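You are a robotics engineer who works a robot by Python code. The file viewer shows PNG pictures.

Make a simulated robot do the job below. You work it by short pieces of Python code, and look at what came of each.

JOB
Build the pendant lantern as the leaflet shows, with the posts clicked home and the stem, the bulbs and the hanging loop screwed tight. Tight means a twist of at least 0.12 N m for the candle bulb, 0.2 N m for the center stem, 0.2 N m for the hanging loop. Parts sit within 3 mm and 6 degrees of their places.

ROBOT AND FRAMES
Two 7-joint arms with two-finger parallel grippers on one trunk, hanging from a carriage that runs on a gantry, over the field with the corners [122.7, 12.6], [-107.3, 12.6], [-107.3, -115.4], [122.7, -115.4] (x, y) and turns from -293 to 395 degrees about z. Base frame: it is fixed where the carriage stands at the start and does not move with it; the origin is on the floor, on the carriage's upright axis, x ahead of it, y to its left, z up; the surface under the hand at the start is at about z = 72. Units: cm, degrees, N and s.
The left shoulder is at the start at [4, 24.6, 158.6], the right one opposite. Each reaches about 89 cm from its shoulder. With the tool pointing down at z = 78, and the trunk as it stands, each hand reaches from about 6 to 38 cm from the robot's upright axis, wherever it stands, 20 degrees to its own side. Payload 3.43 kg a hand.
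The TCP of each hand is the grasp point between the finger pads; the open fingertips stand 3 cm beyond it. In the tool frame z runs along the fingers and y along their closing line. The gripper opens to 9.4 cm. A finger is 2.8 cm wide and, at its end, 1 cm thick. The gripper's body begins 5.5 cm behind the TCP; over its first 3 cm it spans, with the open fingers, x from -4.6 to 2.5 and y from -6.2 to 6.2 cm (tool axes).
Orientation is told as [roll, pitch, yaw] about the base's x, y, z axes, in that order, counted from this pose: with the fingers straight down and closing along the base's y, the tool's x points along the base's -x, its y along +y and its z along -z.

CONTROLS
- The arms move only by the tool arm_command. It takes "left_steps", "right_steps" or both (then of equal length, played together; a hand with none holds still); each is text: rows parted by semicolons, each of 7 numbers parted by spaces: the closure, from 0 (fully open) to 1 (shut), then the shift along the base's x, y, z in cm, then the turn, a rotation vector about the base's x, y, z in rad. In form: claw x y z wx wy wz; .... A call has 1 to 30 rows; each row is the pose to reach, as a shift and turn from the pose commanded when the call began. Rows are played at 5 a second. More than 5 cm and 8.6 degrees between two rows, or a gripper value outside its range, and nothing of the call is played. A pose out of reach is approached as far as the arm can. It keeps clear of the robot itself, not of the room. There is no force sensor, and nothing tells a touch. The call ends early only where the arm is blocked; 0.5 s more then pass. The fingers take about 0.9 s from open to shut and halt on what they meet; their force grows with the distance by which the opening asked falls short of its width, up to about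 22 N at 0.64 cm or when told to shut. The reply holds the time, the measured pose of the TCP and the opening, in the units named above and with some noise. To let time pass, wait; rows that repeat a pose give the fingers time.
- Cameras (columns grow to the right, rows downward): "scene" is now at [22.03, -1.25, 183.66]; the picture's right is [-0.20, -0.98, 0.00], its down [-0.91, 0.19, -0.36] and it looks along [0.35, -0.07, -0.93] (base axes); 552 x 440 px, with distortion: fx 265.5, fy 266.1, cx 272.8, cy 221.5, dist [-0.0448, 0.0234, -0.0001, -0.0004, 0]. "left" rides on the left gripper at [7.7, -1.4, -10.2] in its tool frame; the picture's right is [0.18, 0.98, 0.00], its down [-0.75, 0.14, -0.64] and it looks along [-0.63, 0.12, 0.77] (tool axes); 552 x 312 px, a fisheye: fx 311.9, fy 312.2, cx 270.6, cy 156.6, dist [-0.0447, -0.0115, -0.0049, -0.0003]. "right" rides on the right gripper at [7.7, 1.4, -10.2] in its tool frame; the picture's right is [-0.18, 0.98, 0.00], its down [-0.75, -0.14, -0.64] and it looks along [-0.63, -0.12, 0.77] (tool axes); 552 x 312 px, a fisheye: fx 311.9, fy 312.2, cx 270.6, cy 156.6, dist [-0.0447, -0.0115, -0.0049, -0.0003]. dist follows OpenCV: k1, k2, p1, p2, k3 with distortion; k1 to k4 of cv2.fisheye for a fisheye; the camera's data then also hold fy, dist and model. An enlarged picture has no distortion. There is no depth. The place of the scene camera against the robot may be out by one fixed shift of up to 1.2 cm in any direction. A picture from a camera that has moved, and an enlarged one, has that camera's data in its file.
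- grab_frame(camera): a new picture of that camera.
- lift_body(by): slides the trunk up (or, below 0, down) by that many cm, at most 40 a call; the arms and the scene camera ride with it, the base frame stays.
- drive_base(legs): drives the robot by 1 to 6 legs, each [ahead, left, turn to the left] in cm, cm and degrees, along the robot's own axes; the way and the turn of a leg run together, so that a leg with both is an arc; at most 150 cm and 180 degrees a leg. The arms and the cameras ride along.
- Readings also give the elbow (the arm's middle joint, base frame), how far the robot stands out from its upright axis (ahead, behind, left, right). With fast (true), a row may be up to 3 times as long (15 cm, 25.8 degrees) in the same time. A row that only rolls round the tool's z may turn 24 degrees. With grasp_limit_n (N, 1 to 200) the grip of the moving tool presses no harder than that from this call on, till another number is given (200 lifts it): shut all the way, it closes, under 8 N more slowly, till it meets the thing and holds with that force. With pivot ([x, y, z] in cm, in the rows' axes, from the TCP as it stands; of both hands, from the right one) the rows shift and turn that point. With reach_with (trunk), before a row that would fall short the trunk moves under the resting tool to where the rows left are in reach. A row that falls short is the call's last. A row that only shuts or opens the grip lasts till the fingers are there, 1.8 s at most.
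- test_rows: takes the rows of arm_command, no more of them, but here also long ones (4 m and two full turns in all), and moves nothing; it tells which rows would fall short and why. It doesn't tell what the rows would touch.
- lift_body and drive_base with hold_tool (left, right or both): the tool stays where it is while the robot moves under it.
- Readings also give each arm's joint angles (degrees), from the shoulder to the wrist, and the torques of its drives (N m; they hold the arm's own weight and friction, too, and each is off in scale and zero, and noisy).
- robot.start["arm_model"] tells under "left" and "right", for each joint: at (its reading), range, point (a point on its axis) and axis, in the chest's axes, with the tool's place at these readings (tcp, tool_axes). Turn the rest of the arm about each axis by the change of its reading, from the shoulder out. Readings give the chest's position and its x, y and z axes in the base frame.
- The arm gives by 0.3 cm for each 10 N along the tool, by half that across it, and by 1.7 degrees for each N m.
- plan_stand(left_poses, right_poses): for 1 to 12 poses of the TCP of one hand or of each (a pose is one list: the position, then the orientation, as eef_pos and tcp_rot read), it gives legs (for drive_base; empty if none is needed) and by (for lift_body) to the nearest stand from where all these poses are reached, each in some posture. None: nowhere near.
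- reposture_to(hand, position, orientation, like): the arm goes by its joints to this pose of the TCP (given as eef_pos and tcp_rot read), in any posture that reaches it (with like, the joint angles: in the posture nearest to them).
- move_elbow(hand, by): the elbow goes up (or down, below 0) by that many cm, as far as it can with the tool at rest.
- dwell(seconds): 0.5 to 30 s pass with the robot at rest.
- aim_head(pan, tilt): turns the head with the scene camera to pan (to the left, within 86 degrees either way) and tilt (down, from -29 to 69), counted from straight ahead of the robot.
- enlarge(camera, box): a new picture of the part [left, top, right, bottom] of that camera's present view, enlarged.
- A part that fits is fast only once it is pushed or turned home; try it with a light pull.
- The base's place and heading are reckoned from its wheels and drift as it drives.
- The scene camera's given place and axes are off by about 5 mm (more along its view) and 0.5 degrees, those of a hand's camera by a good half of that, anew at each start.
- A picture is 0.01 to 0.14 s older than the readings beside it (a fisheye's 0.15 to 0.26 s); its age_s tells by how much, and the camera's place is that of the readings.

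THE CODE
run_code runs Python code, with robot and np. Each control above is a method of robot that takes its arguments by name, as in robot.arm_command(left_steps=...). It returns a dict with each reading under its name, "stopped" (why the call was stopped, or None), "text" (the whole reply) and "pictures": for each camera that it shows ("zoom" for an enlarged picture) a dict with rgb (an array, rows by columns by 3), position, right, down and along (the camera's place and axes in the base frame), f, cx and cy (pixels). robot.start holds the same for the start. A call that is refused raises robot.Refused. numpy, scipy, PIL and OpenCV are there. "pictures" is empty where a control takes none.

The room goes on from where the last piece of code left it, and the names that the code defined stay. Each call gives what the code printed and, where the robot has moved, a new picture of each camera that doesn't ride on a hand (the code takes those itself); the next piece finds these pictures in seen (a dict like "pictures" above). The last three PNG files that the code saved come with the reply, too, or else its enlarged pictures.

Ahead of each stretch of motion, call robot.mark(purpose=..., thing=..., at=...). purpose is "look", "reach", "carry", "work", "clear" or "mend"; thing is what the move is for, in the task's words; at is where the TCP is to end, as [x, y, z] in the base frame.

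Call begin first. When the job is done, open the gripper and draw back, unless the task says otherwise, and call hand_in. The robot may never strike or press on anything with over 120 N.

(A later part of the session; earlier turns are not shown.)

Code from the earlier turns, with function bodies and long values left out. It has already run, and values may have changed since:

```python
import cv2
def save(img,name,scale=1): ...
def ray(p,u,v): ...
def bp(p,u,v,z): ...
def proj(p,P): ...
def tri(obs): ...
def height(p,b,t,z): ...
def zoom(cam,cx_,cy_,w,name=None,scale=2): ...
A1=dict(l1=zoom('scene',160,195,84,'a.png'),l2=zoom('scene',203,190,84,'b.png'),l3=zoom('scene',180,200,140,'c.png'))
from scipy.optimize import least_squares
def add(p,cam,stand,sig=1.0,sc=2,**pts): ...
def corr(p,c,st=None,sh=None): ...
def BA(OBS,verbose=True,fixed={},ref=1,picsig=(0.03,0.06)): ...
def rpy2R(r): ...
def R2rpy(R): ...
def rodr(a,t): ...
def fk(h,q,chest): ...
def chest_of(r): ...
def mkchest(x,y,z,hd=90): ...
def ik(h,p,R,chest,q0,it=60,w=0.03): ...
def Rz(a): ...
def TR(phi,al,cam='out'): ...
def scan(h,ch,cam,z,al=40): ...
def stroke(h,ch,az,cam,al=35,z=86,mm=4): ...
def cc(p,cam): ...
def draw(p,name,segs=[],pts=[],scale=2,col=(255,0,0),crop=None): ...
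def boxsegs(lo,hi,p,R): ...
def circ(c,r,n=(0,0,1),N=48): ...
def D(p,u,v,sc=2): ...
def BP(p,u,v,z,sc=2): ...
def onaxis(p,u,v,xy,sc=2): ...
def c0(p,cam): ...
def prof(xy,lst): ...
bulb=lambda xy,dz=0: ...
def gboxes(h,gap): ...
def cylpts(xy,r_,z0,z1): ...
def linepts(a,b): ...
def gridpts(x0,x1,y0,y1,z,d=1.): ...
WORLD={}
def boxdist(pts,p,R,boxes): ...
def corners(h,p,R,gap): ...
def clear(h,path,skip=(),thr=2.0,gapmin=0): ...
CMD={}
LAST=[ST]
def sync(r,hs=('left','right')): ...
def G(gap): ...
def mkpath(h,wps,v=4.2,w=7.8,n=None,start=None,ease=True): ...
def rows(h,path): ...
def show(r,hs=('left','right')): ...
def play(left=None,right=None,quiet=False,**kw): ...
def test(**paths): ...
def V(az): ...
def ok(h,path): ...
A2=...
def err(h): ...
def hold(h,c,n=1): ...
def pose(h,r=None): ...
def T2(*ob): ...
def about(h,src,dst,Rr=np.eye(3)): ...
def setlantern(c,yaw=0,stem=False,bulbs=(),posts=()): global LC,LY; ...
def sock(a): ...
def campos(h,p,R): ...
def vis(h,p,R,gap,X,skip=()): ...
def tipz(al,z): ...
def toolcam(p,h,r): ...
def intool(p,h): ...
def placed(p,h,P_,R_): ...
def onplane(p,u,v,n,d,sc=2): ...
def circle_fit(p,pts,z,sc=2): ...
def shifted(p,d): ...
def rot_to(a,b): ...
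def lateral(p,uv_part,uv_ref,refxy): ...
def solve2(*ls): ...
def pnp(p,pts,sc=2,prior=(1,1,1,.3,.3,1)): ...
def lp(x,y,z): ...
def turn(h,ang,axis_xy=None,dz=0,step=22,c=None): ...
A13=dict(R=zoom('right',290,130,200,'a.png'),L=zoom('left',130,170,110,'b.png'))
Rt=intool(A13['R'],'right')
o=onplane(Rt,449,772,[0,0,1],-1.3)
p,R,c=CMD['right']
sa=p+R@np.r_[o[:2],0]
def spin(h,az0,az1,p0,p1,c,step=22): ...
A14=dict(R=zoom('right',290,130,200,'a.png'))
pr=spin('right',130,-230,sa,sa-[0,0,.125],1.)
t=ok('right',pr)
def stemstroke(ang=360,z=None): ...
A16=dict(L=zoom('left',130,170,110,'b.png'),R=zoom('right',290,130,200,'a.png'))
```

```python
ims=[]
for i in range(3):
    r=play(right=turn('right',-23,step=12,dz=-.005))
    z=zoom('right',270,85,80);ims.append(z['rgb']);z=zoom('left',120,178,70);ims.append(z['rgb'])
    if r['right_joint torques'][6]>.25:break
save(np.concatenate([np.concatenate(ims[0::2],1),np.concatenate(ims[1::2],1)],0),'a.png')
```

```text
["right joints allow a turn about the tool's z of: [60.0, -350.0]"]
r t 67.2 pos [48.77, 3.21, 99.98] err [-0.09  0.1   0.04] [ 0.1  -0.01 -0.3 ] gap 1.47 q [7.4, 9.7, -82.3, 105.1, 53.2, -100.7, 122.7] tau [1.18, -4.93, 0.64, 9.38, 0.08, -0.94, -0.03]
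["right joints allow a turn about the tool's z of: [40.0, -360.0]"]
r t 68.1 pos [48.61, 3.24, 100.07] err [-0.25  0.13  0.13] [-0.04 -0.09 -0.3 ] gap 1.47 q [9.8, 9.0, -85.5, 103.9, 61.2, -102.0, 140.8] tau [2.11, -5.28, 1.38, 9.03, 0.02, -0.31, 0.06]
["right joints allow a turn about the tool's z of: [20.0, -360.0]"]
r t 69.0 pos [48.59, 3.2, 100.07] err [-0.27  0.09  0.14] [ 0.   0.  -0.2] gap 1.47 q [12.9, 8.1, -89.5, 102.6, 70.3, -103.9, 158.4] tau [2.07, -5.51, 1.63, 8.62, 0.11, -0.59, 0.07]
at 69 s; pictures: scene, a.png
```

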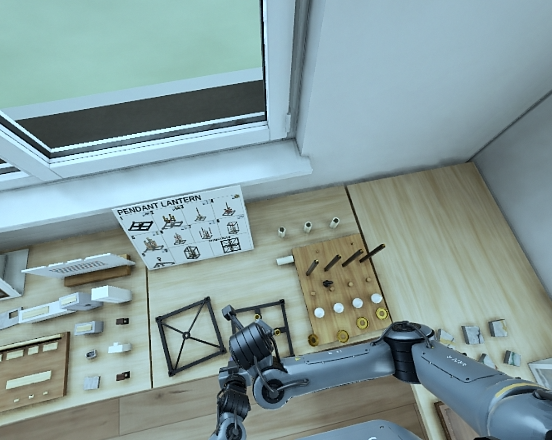

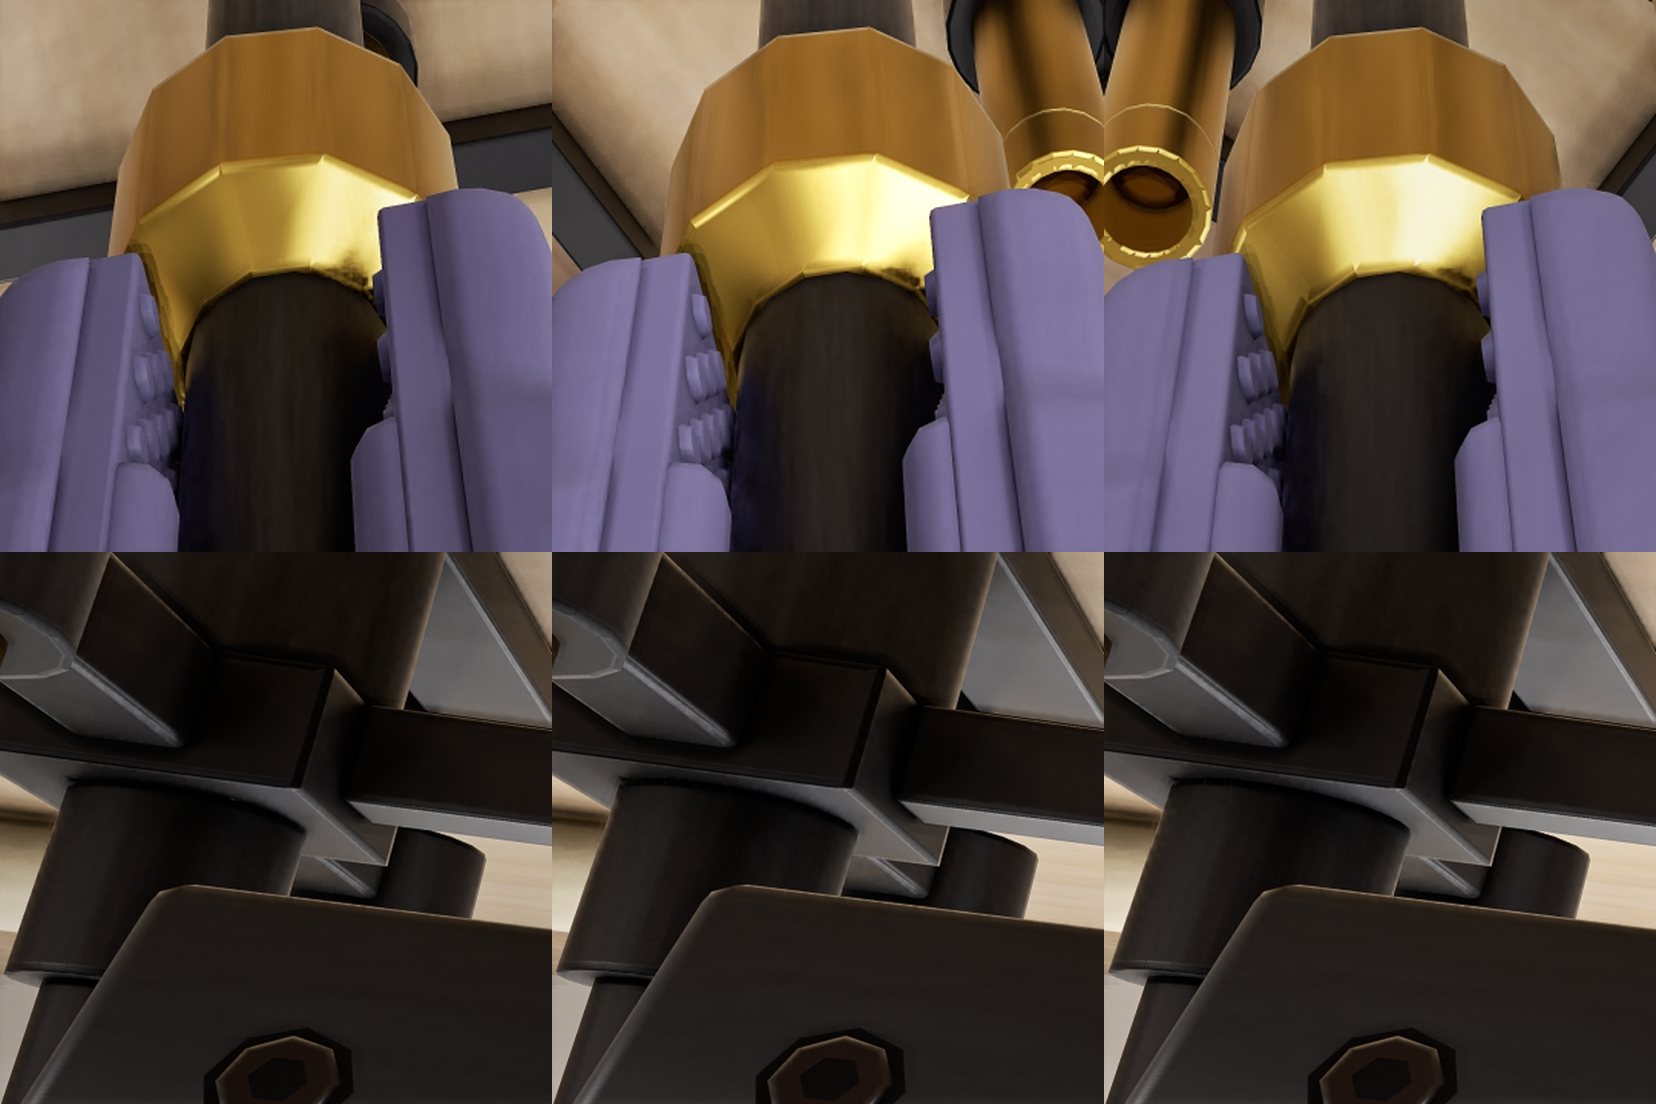

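```python
p=CMD['right'][0].copy()
play(right=[(p,CMD['right'][1],G(3.0))]+spin('right',-229,-70,p,p,G(3.0))+[(p,V(-70),1.)])
ims=[zoom('right',270,85,80)['rgb']]
for i in range(4):
    r=play(right=turn('right',-25,step=12,dz=-.004))
    ims.append(zoom('right',270,85,80)['rgb'])
    if r['right_joint torques'][6]>.25:break
save(np.concatenate([x[:330] for x in ims],0),'a.png');zoom('left',130,170,110,'b.png');
```

```text
["right joints allow a turn about the tool's z of: [180.0, -240.0]"]
r t 72.3 pos [48.74, 3.14, 99.95] err [-0.12  0.03  0.02] [ 0.16 -0.15 -0.1 ] gap 1.47 q [-2.8, 10.2, -66.2, 108.2, 9.7, -97.8, 36.7] tau [1.15, -4.78, 0.77, 10.07, -0.02, 0.31, -0.11]
["right joints allow a turn about the tool's z of: [150.0, -260.0]"]
r t 73.3 pos [48.69, 3.15, 100.11] err [-0.17  0.04  0.18] [ 0.2  -0.02  0.4 ] gap 1.48 q [-0.9, 10.6, -69.7, 107.8, 19.4, -98.0, 55.1] tau [1.0, -4.38, 0.62, 9.94, 0.22, -0.2, 0.23]
["right joints allow a turn about the tool's z of: [130.0, -290.0]"]
r t 74.2 pos [48.61, 2.99, 99.99] err [-0.25 -0.12  0.06] [-0.09  0.05  0.3 ] gap 1.48 q [1.1, 10.6, -73.3, 107.3, 29.2, -98.5, 74.0] tau [3.16, -3.87, 1.84, 9.64, 0.29, -0.64, 0.17]
["right joints allow a turn about the tool's z of: [100.0, -310.0]"]
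r t 75.2 pos [48.5, 3.21, 99.92] err [-0.36  0.1  -0.  ] [0.02 0.14 0.1 ] gap 1.48 q [3.4, 10.3, -76.7, 106.4, 38.9, -99.1, 93.0] tau [2.11, -3.45, 1.47, 8.95, 0.26, -0.84, 0.14]
["right joints allow a turn about the tool's z of: [80.0, -340.0]"]
r t 76.4 pos [48.54, 3.4, 99.95] err [-0.32  0.29  0.03] [0.06 0.21 0.1 ] gap 1.47 q [5.8, 9.8, -80.2, 105.5, 48.2, -99.9, 112.0] tau [1.19, -3.77, 1.44, 9.51, 0.19, -1.29, -0.15]
at 76 s; pictures: scene, a.png, b.png
```

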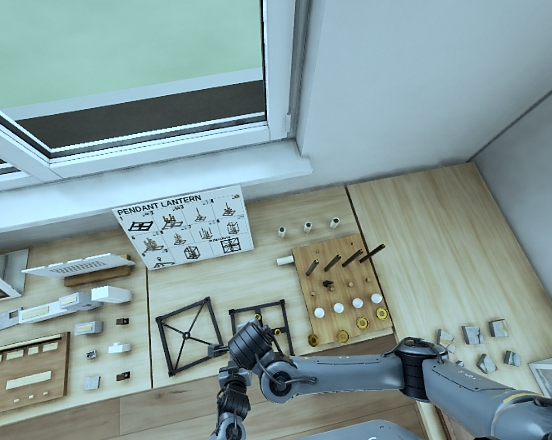

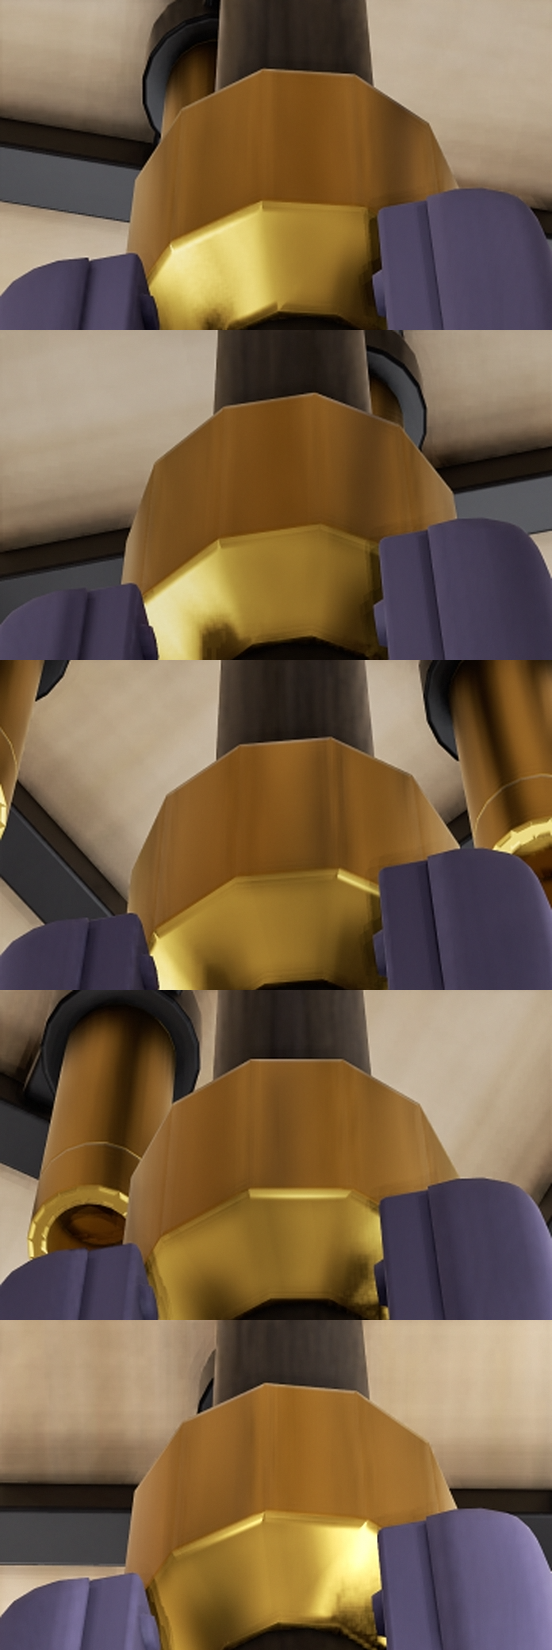

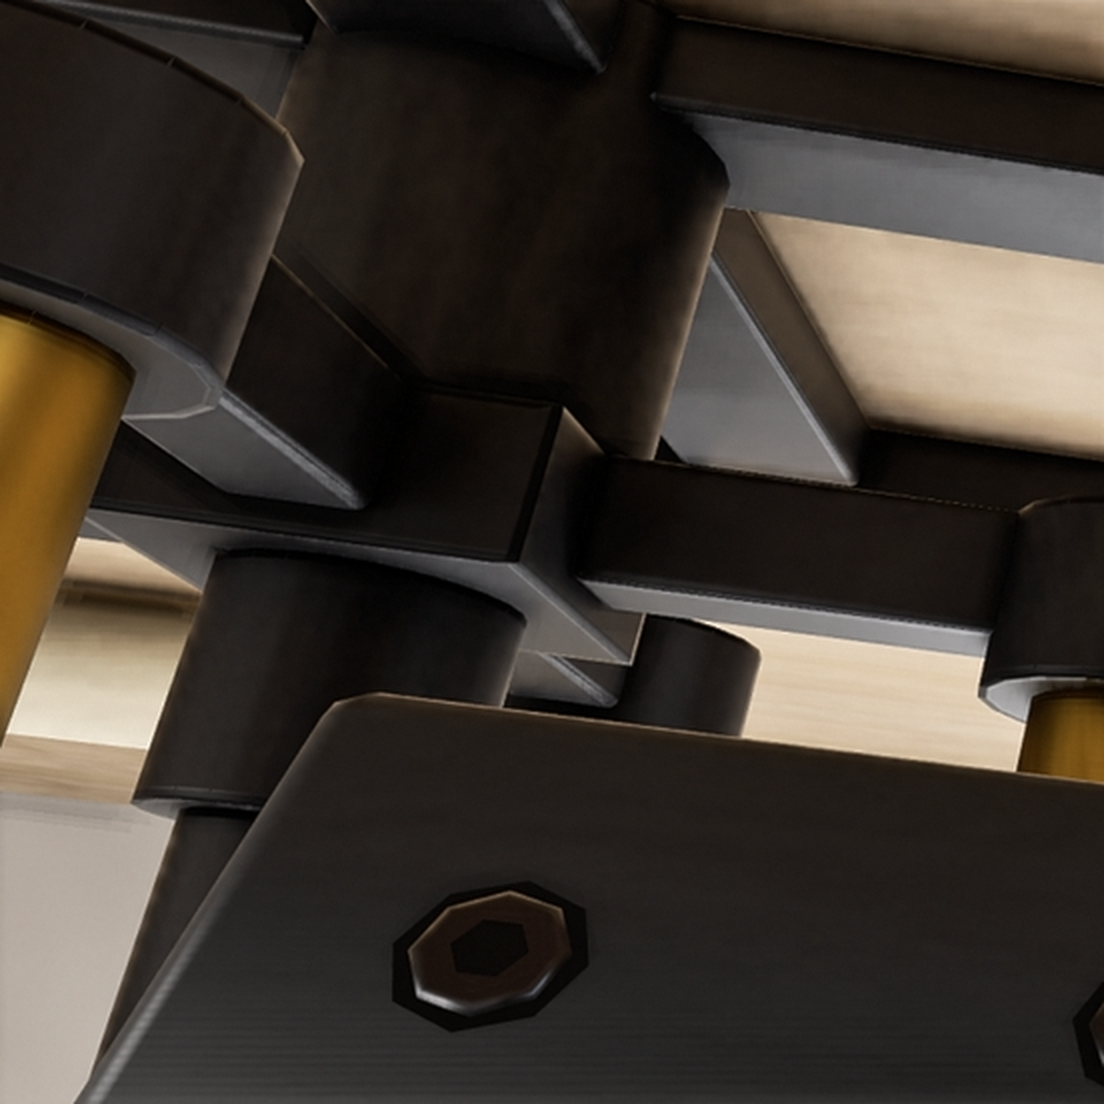

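```python
p=CMD['right'][0].copy();q=p+[-.1,0,-1.8]
pr=[(p,CMD['right'][1],G(4.3)),(p+[-.05,0,-.6],V(-163),G(4.3)),(p+[-.1,0,-1.3],V(-156),G(4.3)),(q,V(-149),G(4.3)),(q,V(-149),1.)]
r=play(right=pr)
ims=[zoom('right',270,105,130)['rgb']]
for i in range(2):
    r=play(right=turn('right',-20,step=7))
    ims.append(zoom('right',270,105,130)['rgb'])
    if r['right_joint torques'][6]>.35:break
save(np.concatenate(ims,1),'a.png');zoom('left',130,170,110,'b.png');
```

```text
["right joints allow a turn about the tool's z of: [100.0, -350.0]"]
r t 79.1 pos [48.42, 3.24, 98.21] err [-0.34  0.13  0.09] [-0.05  0.09  0.2 ] gap 2.72 q [1.4, 9.4, -75.2, 103.4, 39.7, -96.0, 94.3] tau [1.05, -4.15, 0.99, 9.25, -0.05, -0.89, -0.27]
["right joints allow a turn about the tool's z of: [80.0, -360.0]"]
r t 80.3 pos [48.49, 3.3, 98.14] err [-0.27  0.19  0.02] [0.18 0.14 0.7 ] gap 2.73 q [3.2, 8.9, -78.0, 102.5, 47.9, -96.5, 108.3] tau [1.65, -3.78, 1.51, 8.85, 0.31, -0.89, 0.25]
["right joints allow a turn about the tool's z of: [60.0, -360.0]"]
r t 81.4 pos [48.42, 3.39, 98.25] err [-0.34  0.28  0.13] [0.43 0.14 0.7 ] gap 2.77 q [4.9, 8.2, -80.6, 101.5, 56.2, -97.1, 122.6] tau [0.21, -3.57, 0.49, 8.3, 0.12, -1.32, 0.21]
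at 81 s; pictures: scene, a.png, b.png
```

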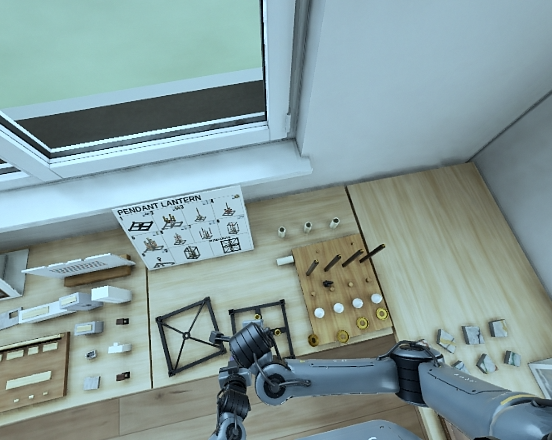

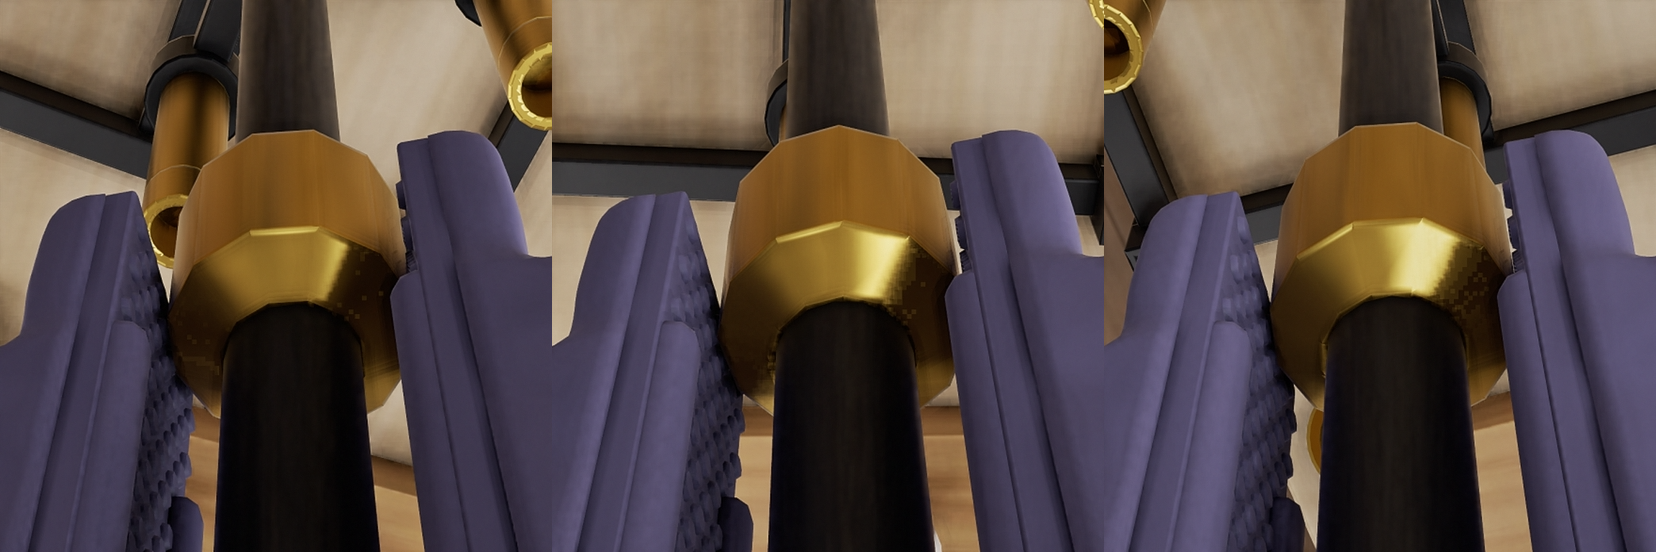

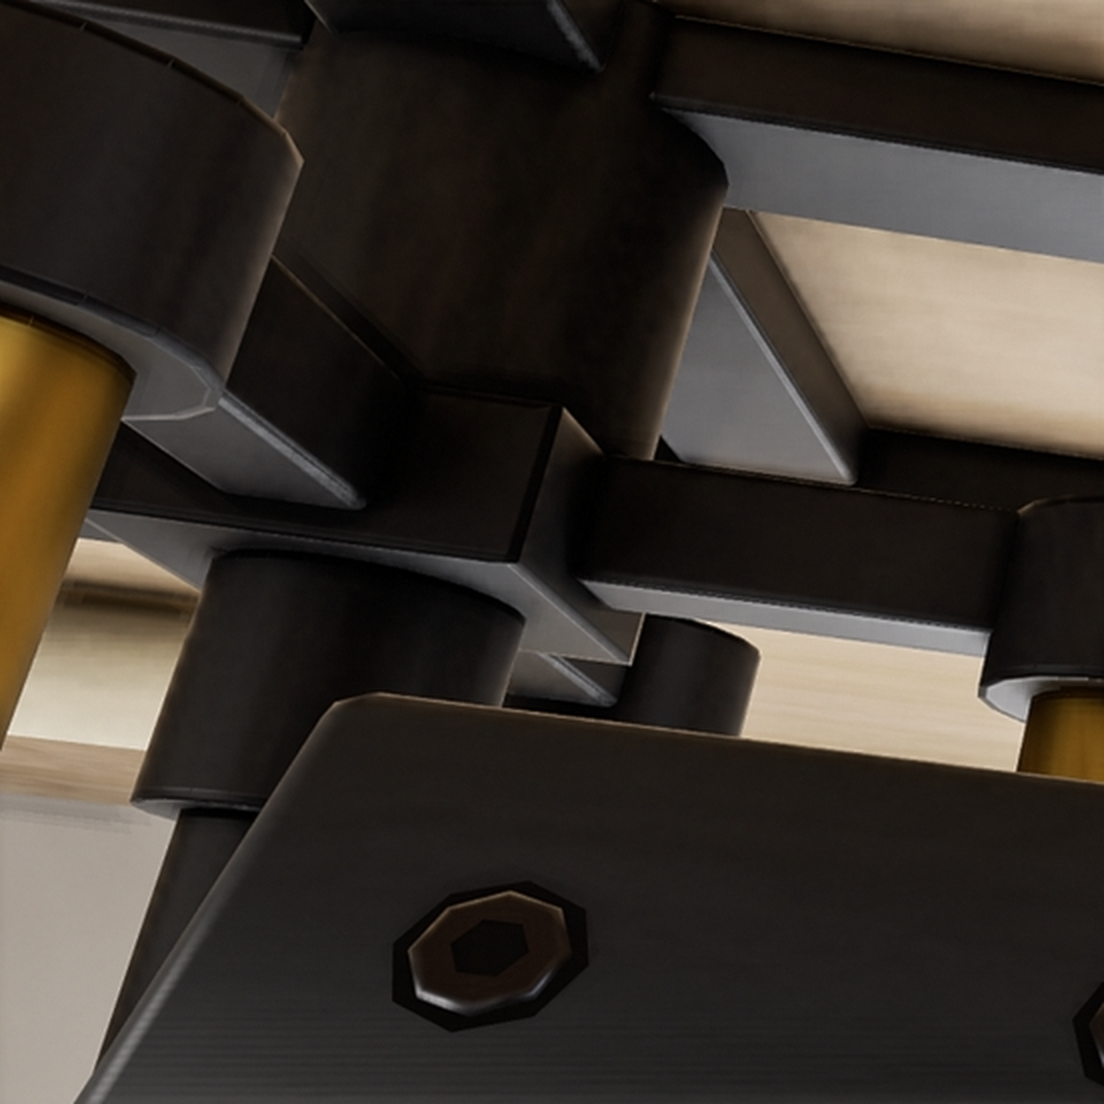

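```python
def edgefit(views,x0,model,free,search=5,iters=4,verbose=True,prior=None):
    """views: pictures; model(x)-> list of (points Nx3 closed ring, mask function or None). Snaps to the strongest nearby edges."""
    x=np.array(x0,float)
    gs=[cv2.GaussianBlur(p['rgb'].astype(np.float32),(0,0),.8) for p in views]
    for it in range(iters):
        tg=[];sr=max(1.5,search*(.6**it))
        for k,(p,g) in enumerate(zip(views,gs)):
            for j,ring in enumerate(model(x,k)):
                if ring is None: continue
                pts,msk=ring;uv=proj(p,pts);t=np.gradient(uv,axis=0);n=np.c_[t[:,1],-t[:,0]];n/=np.linalg.norm(n,axis=1)[:,None]+1e-9
                ss=np.arange(-sr-.5,sr+.51,.25);q=(uv[:,None]+n[:,None]*ss[None,:,None]).astype(np.float32)
                v=cv2.remap(g,q[...,0],q[...,1],cv2.INTER_LINEAR,borderMode=cv2.BORDER_REPLICATE);gr=np.linalg.norm(v[:,4:]-v[:,:-4],axis=2)*np.exp(-.25*(ss[2:-2]/sr)**2);b=gr.argmax(1)
                okk=msk&(gr.max(1)>8)&(uv[:,0]>2)&(uv[:,1]>2)&(uv[:,0]<g.shape[1]-3)&(uv[:,1]<g.shape[0]-3)
                tg.append((k,j,okk,uv+n*ss[2:-2][b][:,None],n))
        def f(y):
            xx=x.copy();xx[free]=y;M={k:model(xx,k) for k in range(len(views))}
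            r=[(((proj(views[k],M[k][j][0])-t)*n).sum(1))[o] for k,j,o,t,n in tg]
            if prior is not None: r.append((y-np.array(x0,float)[free])/np.array(prior))
            return np.concatenate(r)
        s=least_squares(f,x[free],loss='soft_l1',f_scale=.4);x[free]=s.x
    if verbose:print('fit',np.round(x,3).tolist(),'med',np.median(abs(s.fun)).round(2),'n',len(s.fun))
    return x
def nrm(a,b): v=np.array([np.tan(np.radians(a)),np.tan(np.radians(b)),1]);return v/np.linalg.norm(v)
Sc=cc(A2['cups'],'scene')
for n,uv in dict(k2=(610,641),k3=(840,483),k4=(1070,372)).items():print(n,BP(Sc,*uv,75.0))
print(np.linalg.norm(BP(Sc,610,565,75)-BP(Sc,610,717,75)),np.linalg.norm(BP(Sc,573,640,74.2)-BP(Sc,638,640,74.2)))
print('board corner',BP(Sc,300,750,74),BP(Sc,255,590,74),BP(Sc,700,650,74))
Rk=cc(A14['R'],'right');Rk2=cc(A16['R'],'right');Sc1=cc(A1['cups'],'scene')
print(T2((Sc,256,682),(Rk,929,412),(Rk2,107,515),(Sc1,197,749)))
z=zoom('scene',345,322,92,'a.png');A17=dict(cups=z)
```

```text
k2 [76.73 -3.57 75.  ]
k3 [84.78 -0.81 75.  ]
k4 [92.63  0.76 75.  ]
4.143249251787998 1.9346751572158754
board corner [67.12 -4.62 74.  ] [66.95 -0.13 74.  ] [79.5  -4.45 74.  ]
(array([66.47, -2.67, 73.25]), array([0.06, 0.2 , 0.29, 0.08]))
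at 81 s; pictures: a.png
```

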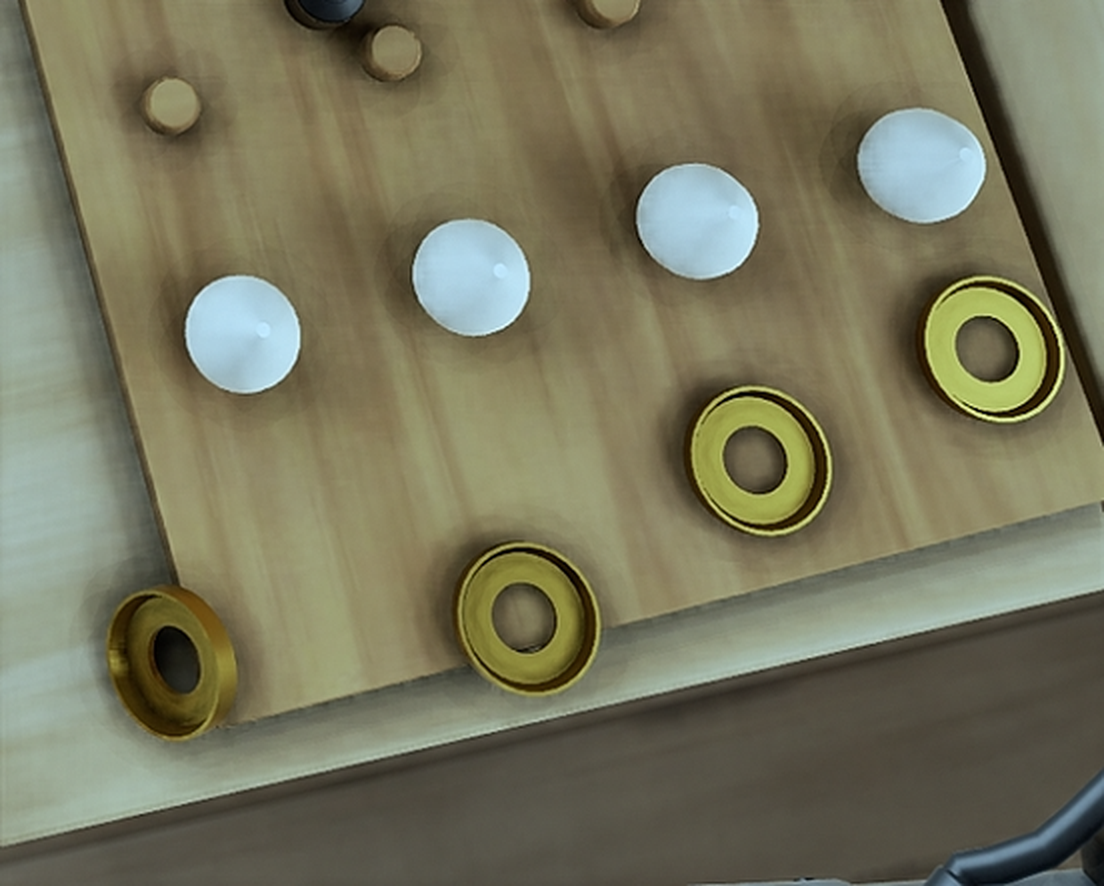

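```python
setlantern([48.58,3.15],-.5,stem=True)
for n,xy in dict(k2=(76.73,-3.57),k3=(84.78,-.81),k4=(92.63,.76)).items(): WORLD[n]=cylpts(xy,2.08,74,75)
WORLD['board']=np.r_[gridpts(67,95.5,-4.5,31,74,1.0),gridpts(67,67,-4.5,31,73,.7)]
robot.mark(purpose='clear',thing='center stem',at=[60,0,101])
p,R,c=CMD['right']
play(right=[(p,R,G(5.0))],quiet=True)
Rk1=TR(180,15,'in')
pr=mkpath('right',[(p+[.5,0,3],V(-184),G(5)),([56,1.5,101.5],V(-160),G(5.5)),([63,-2,97],V(-95),G(6)),([63.5,-3,89],TR(140,8,'in'),G(6)),([62.9,-2.7,82.9],Rk1,G(6))])
pl0=CMD['left']
pl=[tuple(pl0)]*9+mkpath('left',[(pl0[0]+[1.6,4.8,0],Rz(.5)@pl0[1],1)],v=1.2)
print(len(pr),clear('right',pr),ok('right',pr));test(left=pl+[pl[-1]]*(len(pr)-len(pl)),right=pr)
```

```text
["right joints allow a turn about the tool's z of: [60.0, -360.0]"]
26 {'stem': (1.26, 't2', 0)} every row is in reach
every row is in reach
at 82 s; pictures: scene
```

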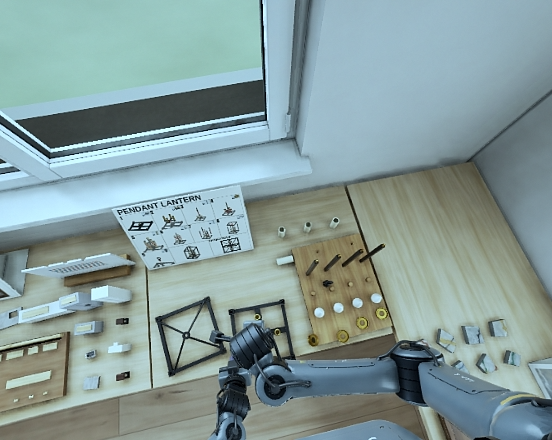

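```python
print(LAST[0]['left_joint torques'])
robot.mark(purpose='mend',thing='base frame (slide it back from the edge)',at=[40.6,1.7,75.8])
r=play(left=pl,right=pr)
A18=dict(R=zoom('right',280,110,220,'a.png'),S=zoom('scene',268,330,110,'b.png'))
```

```text
[-4.52, -1.28, -1.74, 4.21, 1.08, 0.44, 0.22]
["left joints allow a turn about the tool's z of: [300.0, -130.0]", "right joints allow a turn about the tool's z of: [220.0, -270.0]"]
l t 88.7 pos [39.98, 1.31, 75.7] err [-0.62 -0.39 -0.1 ] [-0.79  0.62 -0.75] gap 1.3 q [-18.8, 16.5, -56.1, 69.6, 34.2, -23.8, 35.6] tau [5.37, -4.99, -1.79, 8.72, 0.61, 1.9, 0.53]
r t 88.7 pos [62.81, -2.65, 82.98] err [-0.09  0.05  0.08] [-0.19 -0.    0.15] gap 6.03 q [-1.6, 22.8, -72.7, 88.8, -5.1, -80.8, -12.2] tau [0.88, -0.4, 1.27, 8.34, 0.11, -0.32, -0.05]
at 89 s; pictures: scene, a.png, b.png
```

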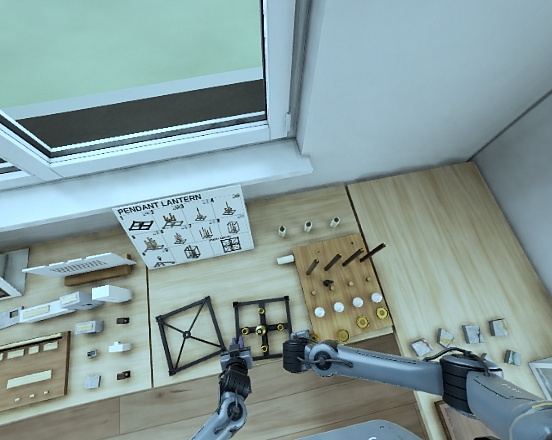

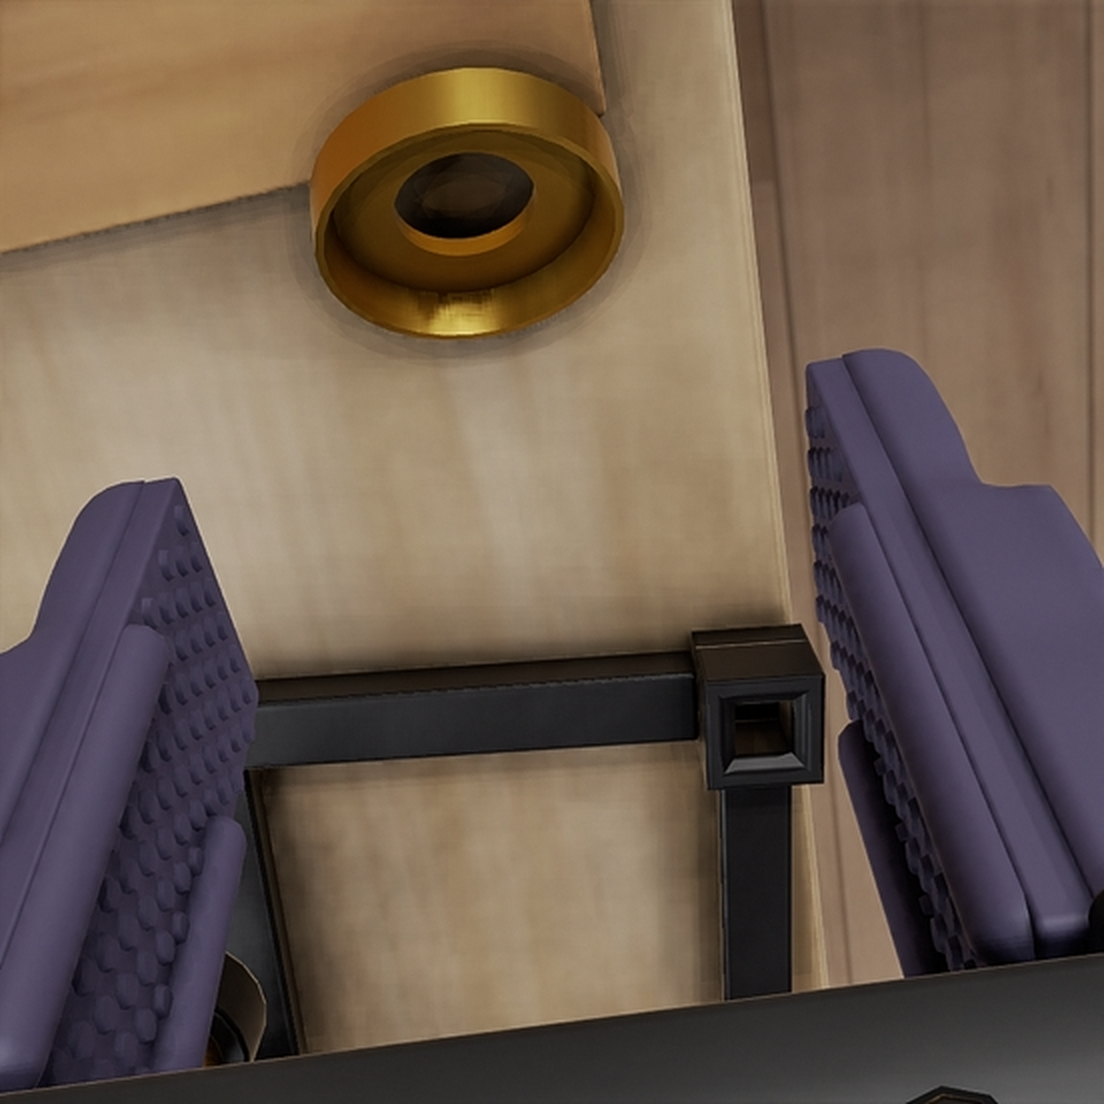

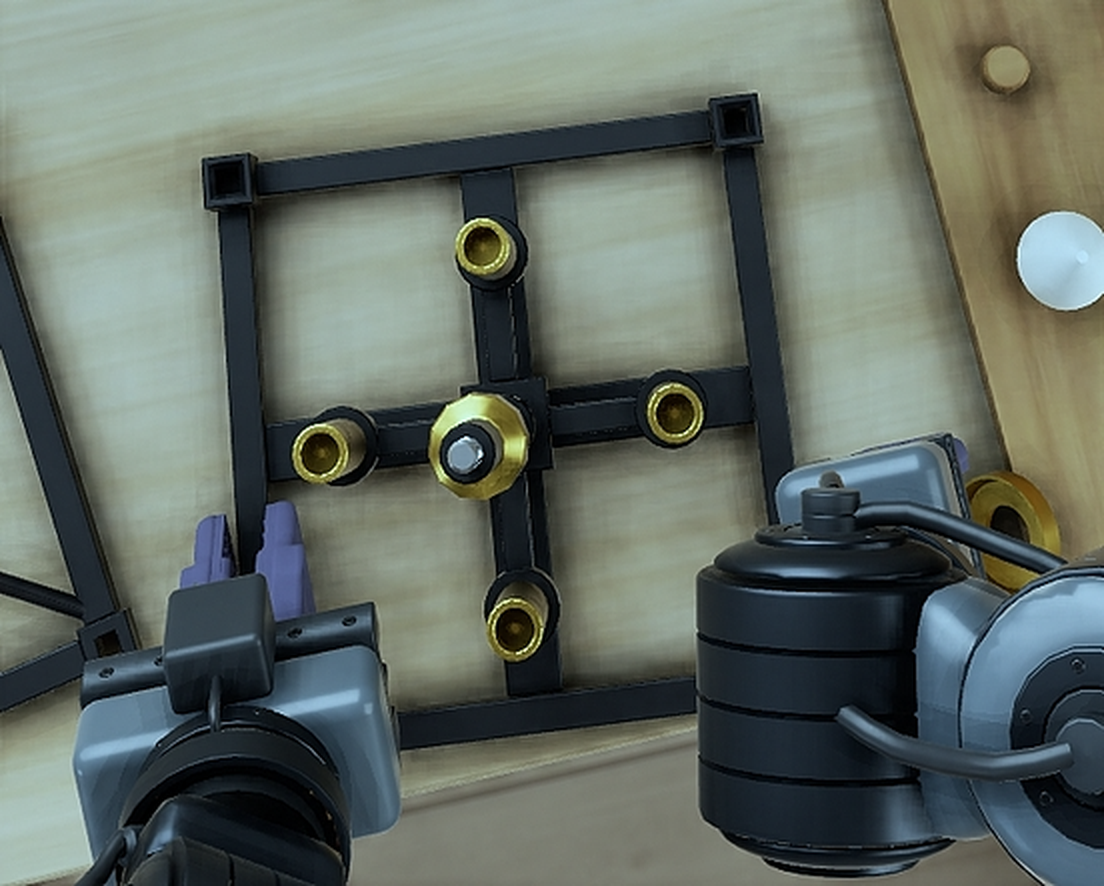

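```python
def lanternfit(p,z=74.35,**uv):
    d={'NE':(1,1),'NW':(-1,1),'SW':(-1,-1),'SE':(1,-1),'E':(5.8/9.5,0),'N':(0,5.8/9.5),'W':(-5.8/9.5,0),'S':(0,-5.8/9.5)}
    A=np.array([d[k] for k in uv])*9.5;B=np.array([BP(p,*v,z if len(k)==2 else 83.6)[:2] for k,v in uv.items()])
    a=A-A.mean(0);b=B-B.mean(0);yaw=np.degrees(np.arctan2((a[:,0]*b[:,1]-a[:,1]*b[:,0]).sum(),(a*b).sum()));R2=Rz(yaw)[:2,:2];c=B.mean(0)-R2@A.mean(0)
    print('centre',c,'yaw',round(yaw,2),'res',(B-A@R2.T-c).round(2).tolist());return c,yaw
Sa=cc(A18['S'],'scene')
c_,y_=lanternfit(Sa,NW=(227,180),NE=(736,117),N=(485,246),E=(675,413),S=(515,629),W=(321,452))
setlantern(c_,y_,stem=True);print([lp(a,b,0) for a,b in((9.5,-9.5),(-9.5,-9.5),(-9.5,0))])
print('edge',BP(Sa,410,810,72.3),BP(Sa,690,735,72.3))
```

```text
centre [49.75  4.62] yaw -5.43 res [[-0.04, 0.01], [-0.02, 0.11], [0.12, -0.05], [-0.02, -0.08], [-0.05, -0.03], [0.02, 0.04]]
[array([58.3 , -5.73,  0.  ]), array([39.39, -3.93,  0.  ]), array([40.29,  5.52,  0.  ])]
edge [43.84 -6.96 72.3 ] [53.92 -6.69 72.3 ]
at 89 s; pictures: none, as the robot has not moved
```

```python
Ra=placed(A18['R'],'right',*CMD['right'][:2]);Sb=cc(A17['cups'],'scene')
def ringpts(p,c,r_,n,which='all',N=72):
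    pts=circ(c,r_,n,N)[:-1];rad=pts-c;toc=p['position']-pts;f=(rad*toc).sum(1)/r_/np.linalg.norm(toc,axis=1)
    return pts,{'all':np.ones(N,bool),'near':f>.1,'far':f<-.1}[which]
# manual points first: rim (outer), base (outer, near side), hole top
def ptfit(items,x0,mk,free):
    def f(y):
        x=np.array(x0,float);x[free]=y;r=[]
        for p,key,uvs in items:
            c,r_,n=mk(x,key);q=proj(p,circ(c,r_,n,360))
            for uv in uvs:
                u=(np.array(uv)+.5)/2-.5;i=np.linalg.norm(q-u,axis=1).argmin()%360;t=q[i+1]-q[i];r.append((t[0]*(u-q[i])[1]-t[1]*(u-q[i])[0])/np.linalg.norm(t))
        return np.array(r)
    s=least_squares(f,np.array(x0,float)[free],diff_step=None);x=np.array(x0,float);x[free]=s.x;print(np.round(x,2).tolist(),np.round(s.fun,1));return x
def cupring(x,key):
    n=nrm(x[3],x[4]);c=x[:3]
    return {'rim':(c+n*x[6],x[5],n),'base':(c,x[5],n),'hole':(c+n*x[8],x[7],n),'hole0':(c,x[7],n)}[key]
it=[(Ra,'rim',[(316,250),(350,312),(400,331),(460,338),(540,318),(600,275),(624,215),(600,160),(540,130),(470,123),(380,152),(335,195)]),
    (Ra,'base',[(325,140),(370,95),(420,73),(470,67),(530,76),(580,102)]),
    (Ra,'hole',[(396,208),(420,168),(470,151),(520,168),(535,198),(515,237),(460,255),(415,242)]),(Ra,'hole0',[(410,225),(460,238),(510,222)]),
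    (Sb,'rim',[(107,655),(118,610),(150,592),(190,612),(215,665),(208,722),(178,740),(135,720)]),(Sb,'base',[(200,598),(226,630),(236,675),(228,712)])]
xk=ptfit(it,[66.6,-2.7,73.9,-48,0,2.08,1.0,.97,.3],cupring,list(range(9)))
it2=[i for i in it if i[0] is Ra];xk2=ptfit(it2,xk,cupring,[0,1,2,3,4,6,7,8])
draw(Ra,'a.png',[circ(*cupring(xk,k)) for k in('rim','base','hole','hole0')]+[[[67,-4.6,74],[66.8,5,74]],[[67,-4.6,74],[70,-4.55,74]]]);draw(Sb,'b.png',[circ(*cupring(xk,k)) for k in('rim','base','hole','hole0')],crop=(0,500,400,886),scale=2);
```

```text
[66.84, -2.43, 72.97, -47.0, -2.27, 2.1, 0.9, 0.98, 0.27] [ 1.3  1.4 -1.  -0.8 -1.4 -1.  -0.3  0.7  0.1  1.2  1.3  0.4  1.8  2.2  1.8  0.4 -1.1 -1.4  0.3  0.7  0.7 -1.  -0.9  0.6  0.4 -0.   0.2 -0.5 -0.1  2.3 -1.3
 -5.2 -5.  -4.1  0.6  4.1  4.6 -5.4 -4.  -2.8  0.4]
[66.85, -2.41, 73.03, -47.04, -1.87, 2.1, 0.89, 0.98, 0.28] [ 0.   1.3 -0.7 -0.2 -0.7 -0.1  0.5  0.9 -0.3  0.3 -0.2 -1.2  0.5  1.1  1.  -0.2 -1.2 -1.2 -0.7  0.1  0.8 -0.4 -0.2  0.8  0.3 -0.6 -0.1 -0.1  0.5]
at 89 s; pictures: a.png, b.png
```

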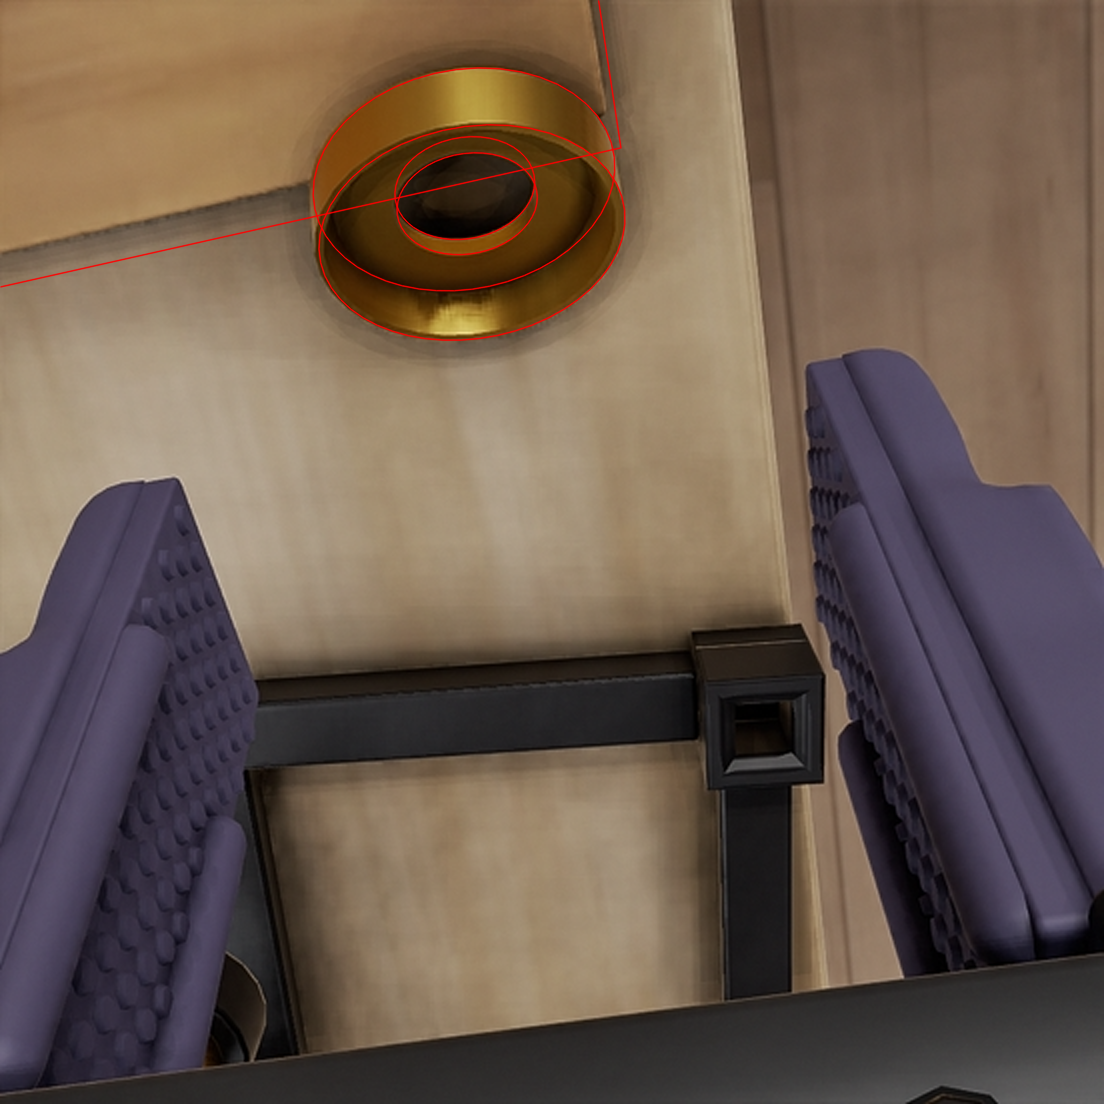

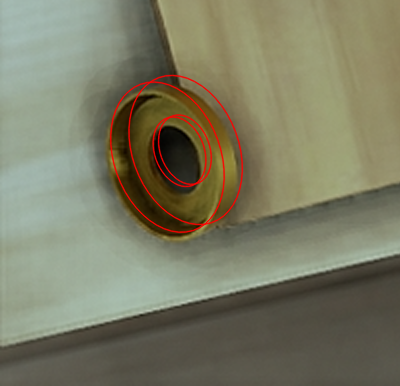

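```python
Rk1=TR(182,15,'in');tip=np.array([65.85,-2.46,73.02]);g=tip-3*Rk1[:,2]
robot.mark(purpose='reach',thing='candle cup (leaning one)',at=list(g))
p,R,c=CMD['left']
play(left=[(p+[-.4,-.3,0],R,G(4.5))],quiet=True)
pl=mkpath('left',[(p+[-.6,-2.5,4.5],R,G(5)),([32,-4,87],TR(235,36),G(8)),([27,-1,90],TR(200,42),0)])
pr=mkpath('right',[(g-2*Rk1[:,2],Rk1,G(5.6)),(g,Rk1,G(5.4))],v=2)
print(clear('left',pl),clear('right',pr,thr=1));t=test(left=pl,right=pr+[pr[-1]]*(len(pl)-len(pr)))
if 'short' not in t['text']:
    r=play(left=pl,right=pr)
    A19=dict(R=zoom('right',280,110,220,'a.png'),L=zoom('left',270,110,300,'b.png'))
```

```text
["left joints allow a turn about the tool's z of: [300.0, -140.0]"]
{'arms': (0.79, 't2', 0), 'tW': (1.62, 't2', 0), 'table': (1.92, '', 0)} {'board': (0.06, 't2', 4), 'table': (0.31, '', 4)}
every row is in reach
["left joints allow a turn about the tool's z of: [190.0, -200.0]", "right joints allow a turn about the tool's z of: [170.0, -260.0]"]
l t 93.7 pos [27.15, -1.01, 89.97] err [ 0.15 -0.01 -0.03] [-0.24  0.02 -0.1 ] gap 9.27 q [-11.4, 67.1, -66.3, 101.0, -0.6, 7.2, 15.3] tau [1.15, 7.81, 0.69, 3.53, 0.45, 0.62, 0.03]
r t 93.7 pos [64.87, -2.47, 75.97] err [-0.2   0.02  0.05] [-0.19 -0.21 -0.15] gap 5.47 q [1.1, 18.7, -75.7, 71.8, -4.2, -68.4, -12.9] tau [1.16, -0.81, 1.43, 7.27, 0.21, -0.48, 0.01]
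at 94 s; pictures: scene, a.png, b.png
```

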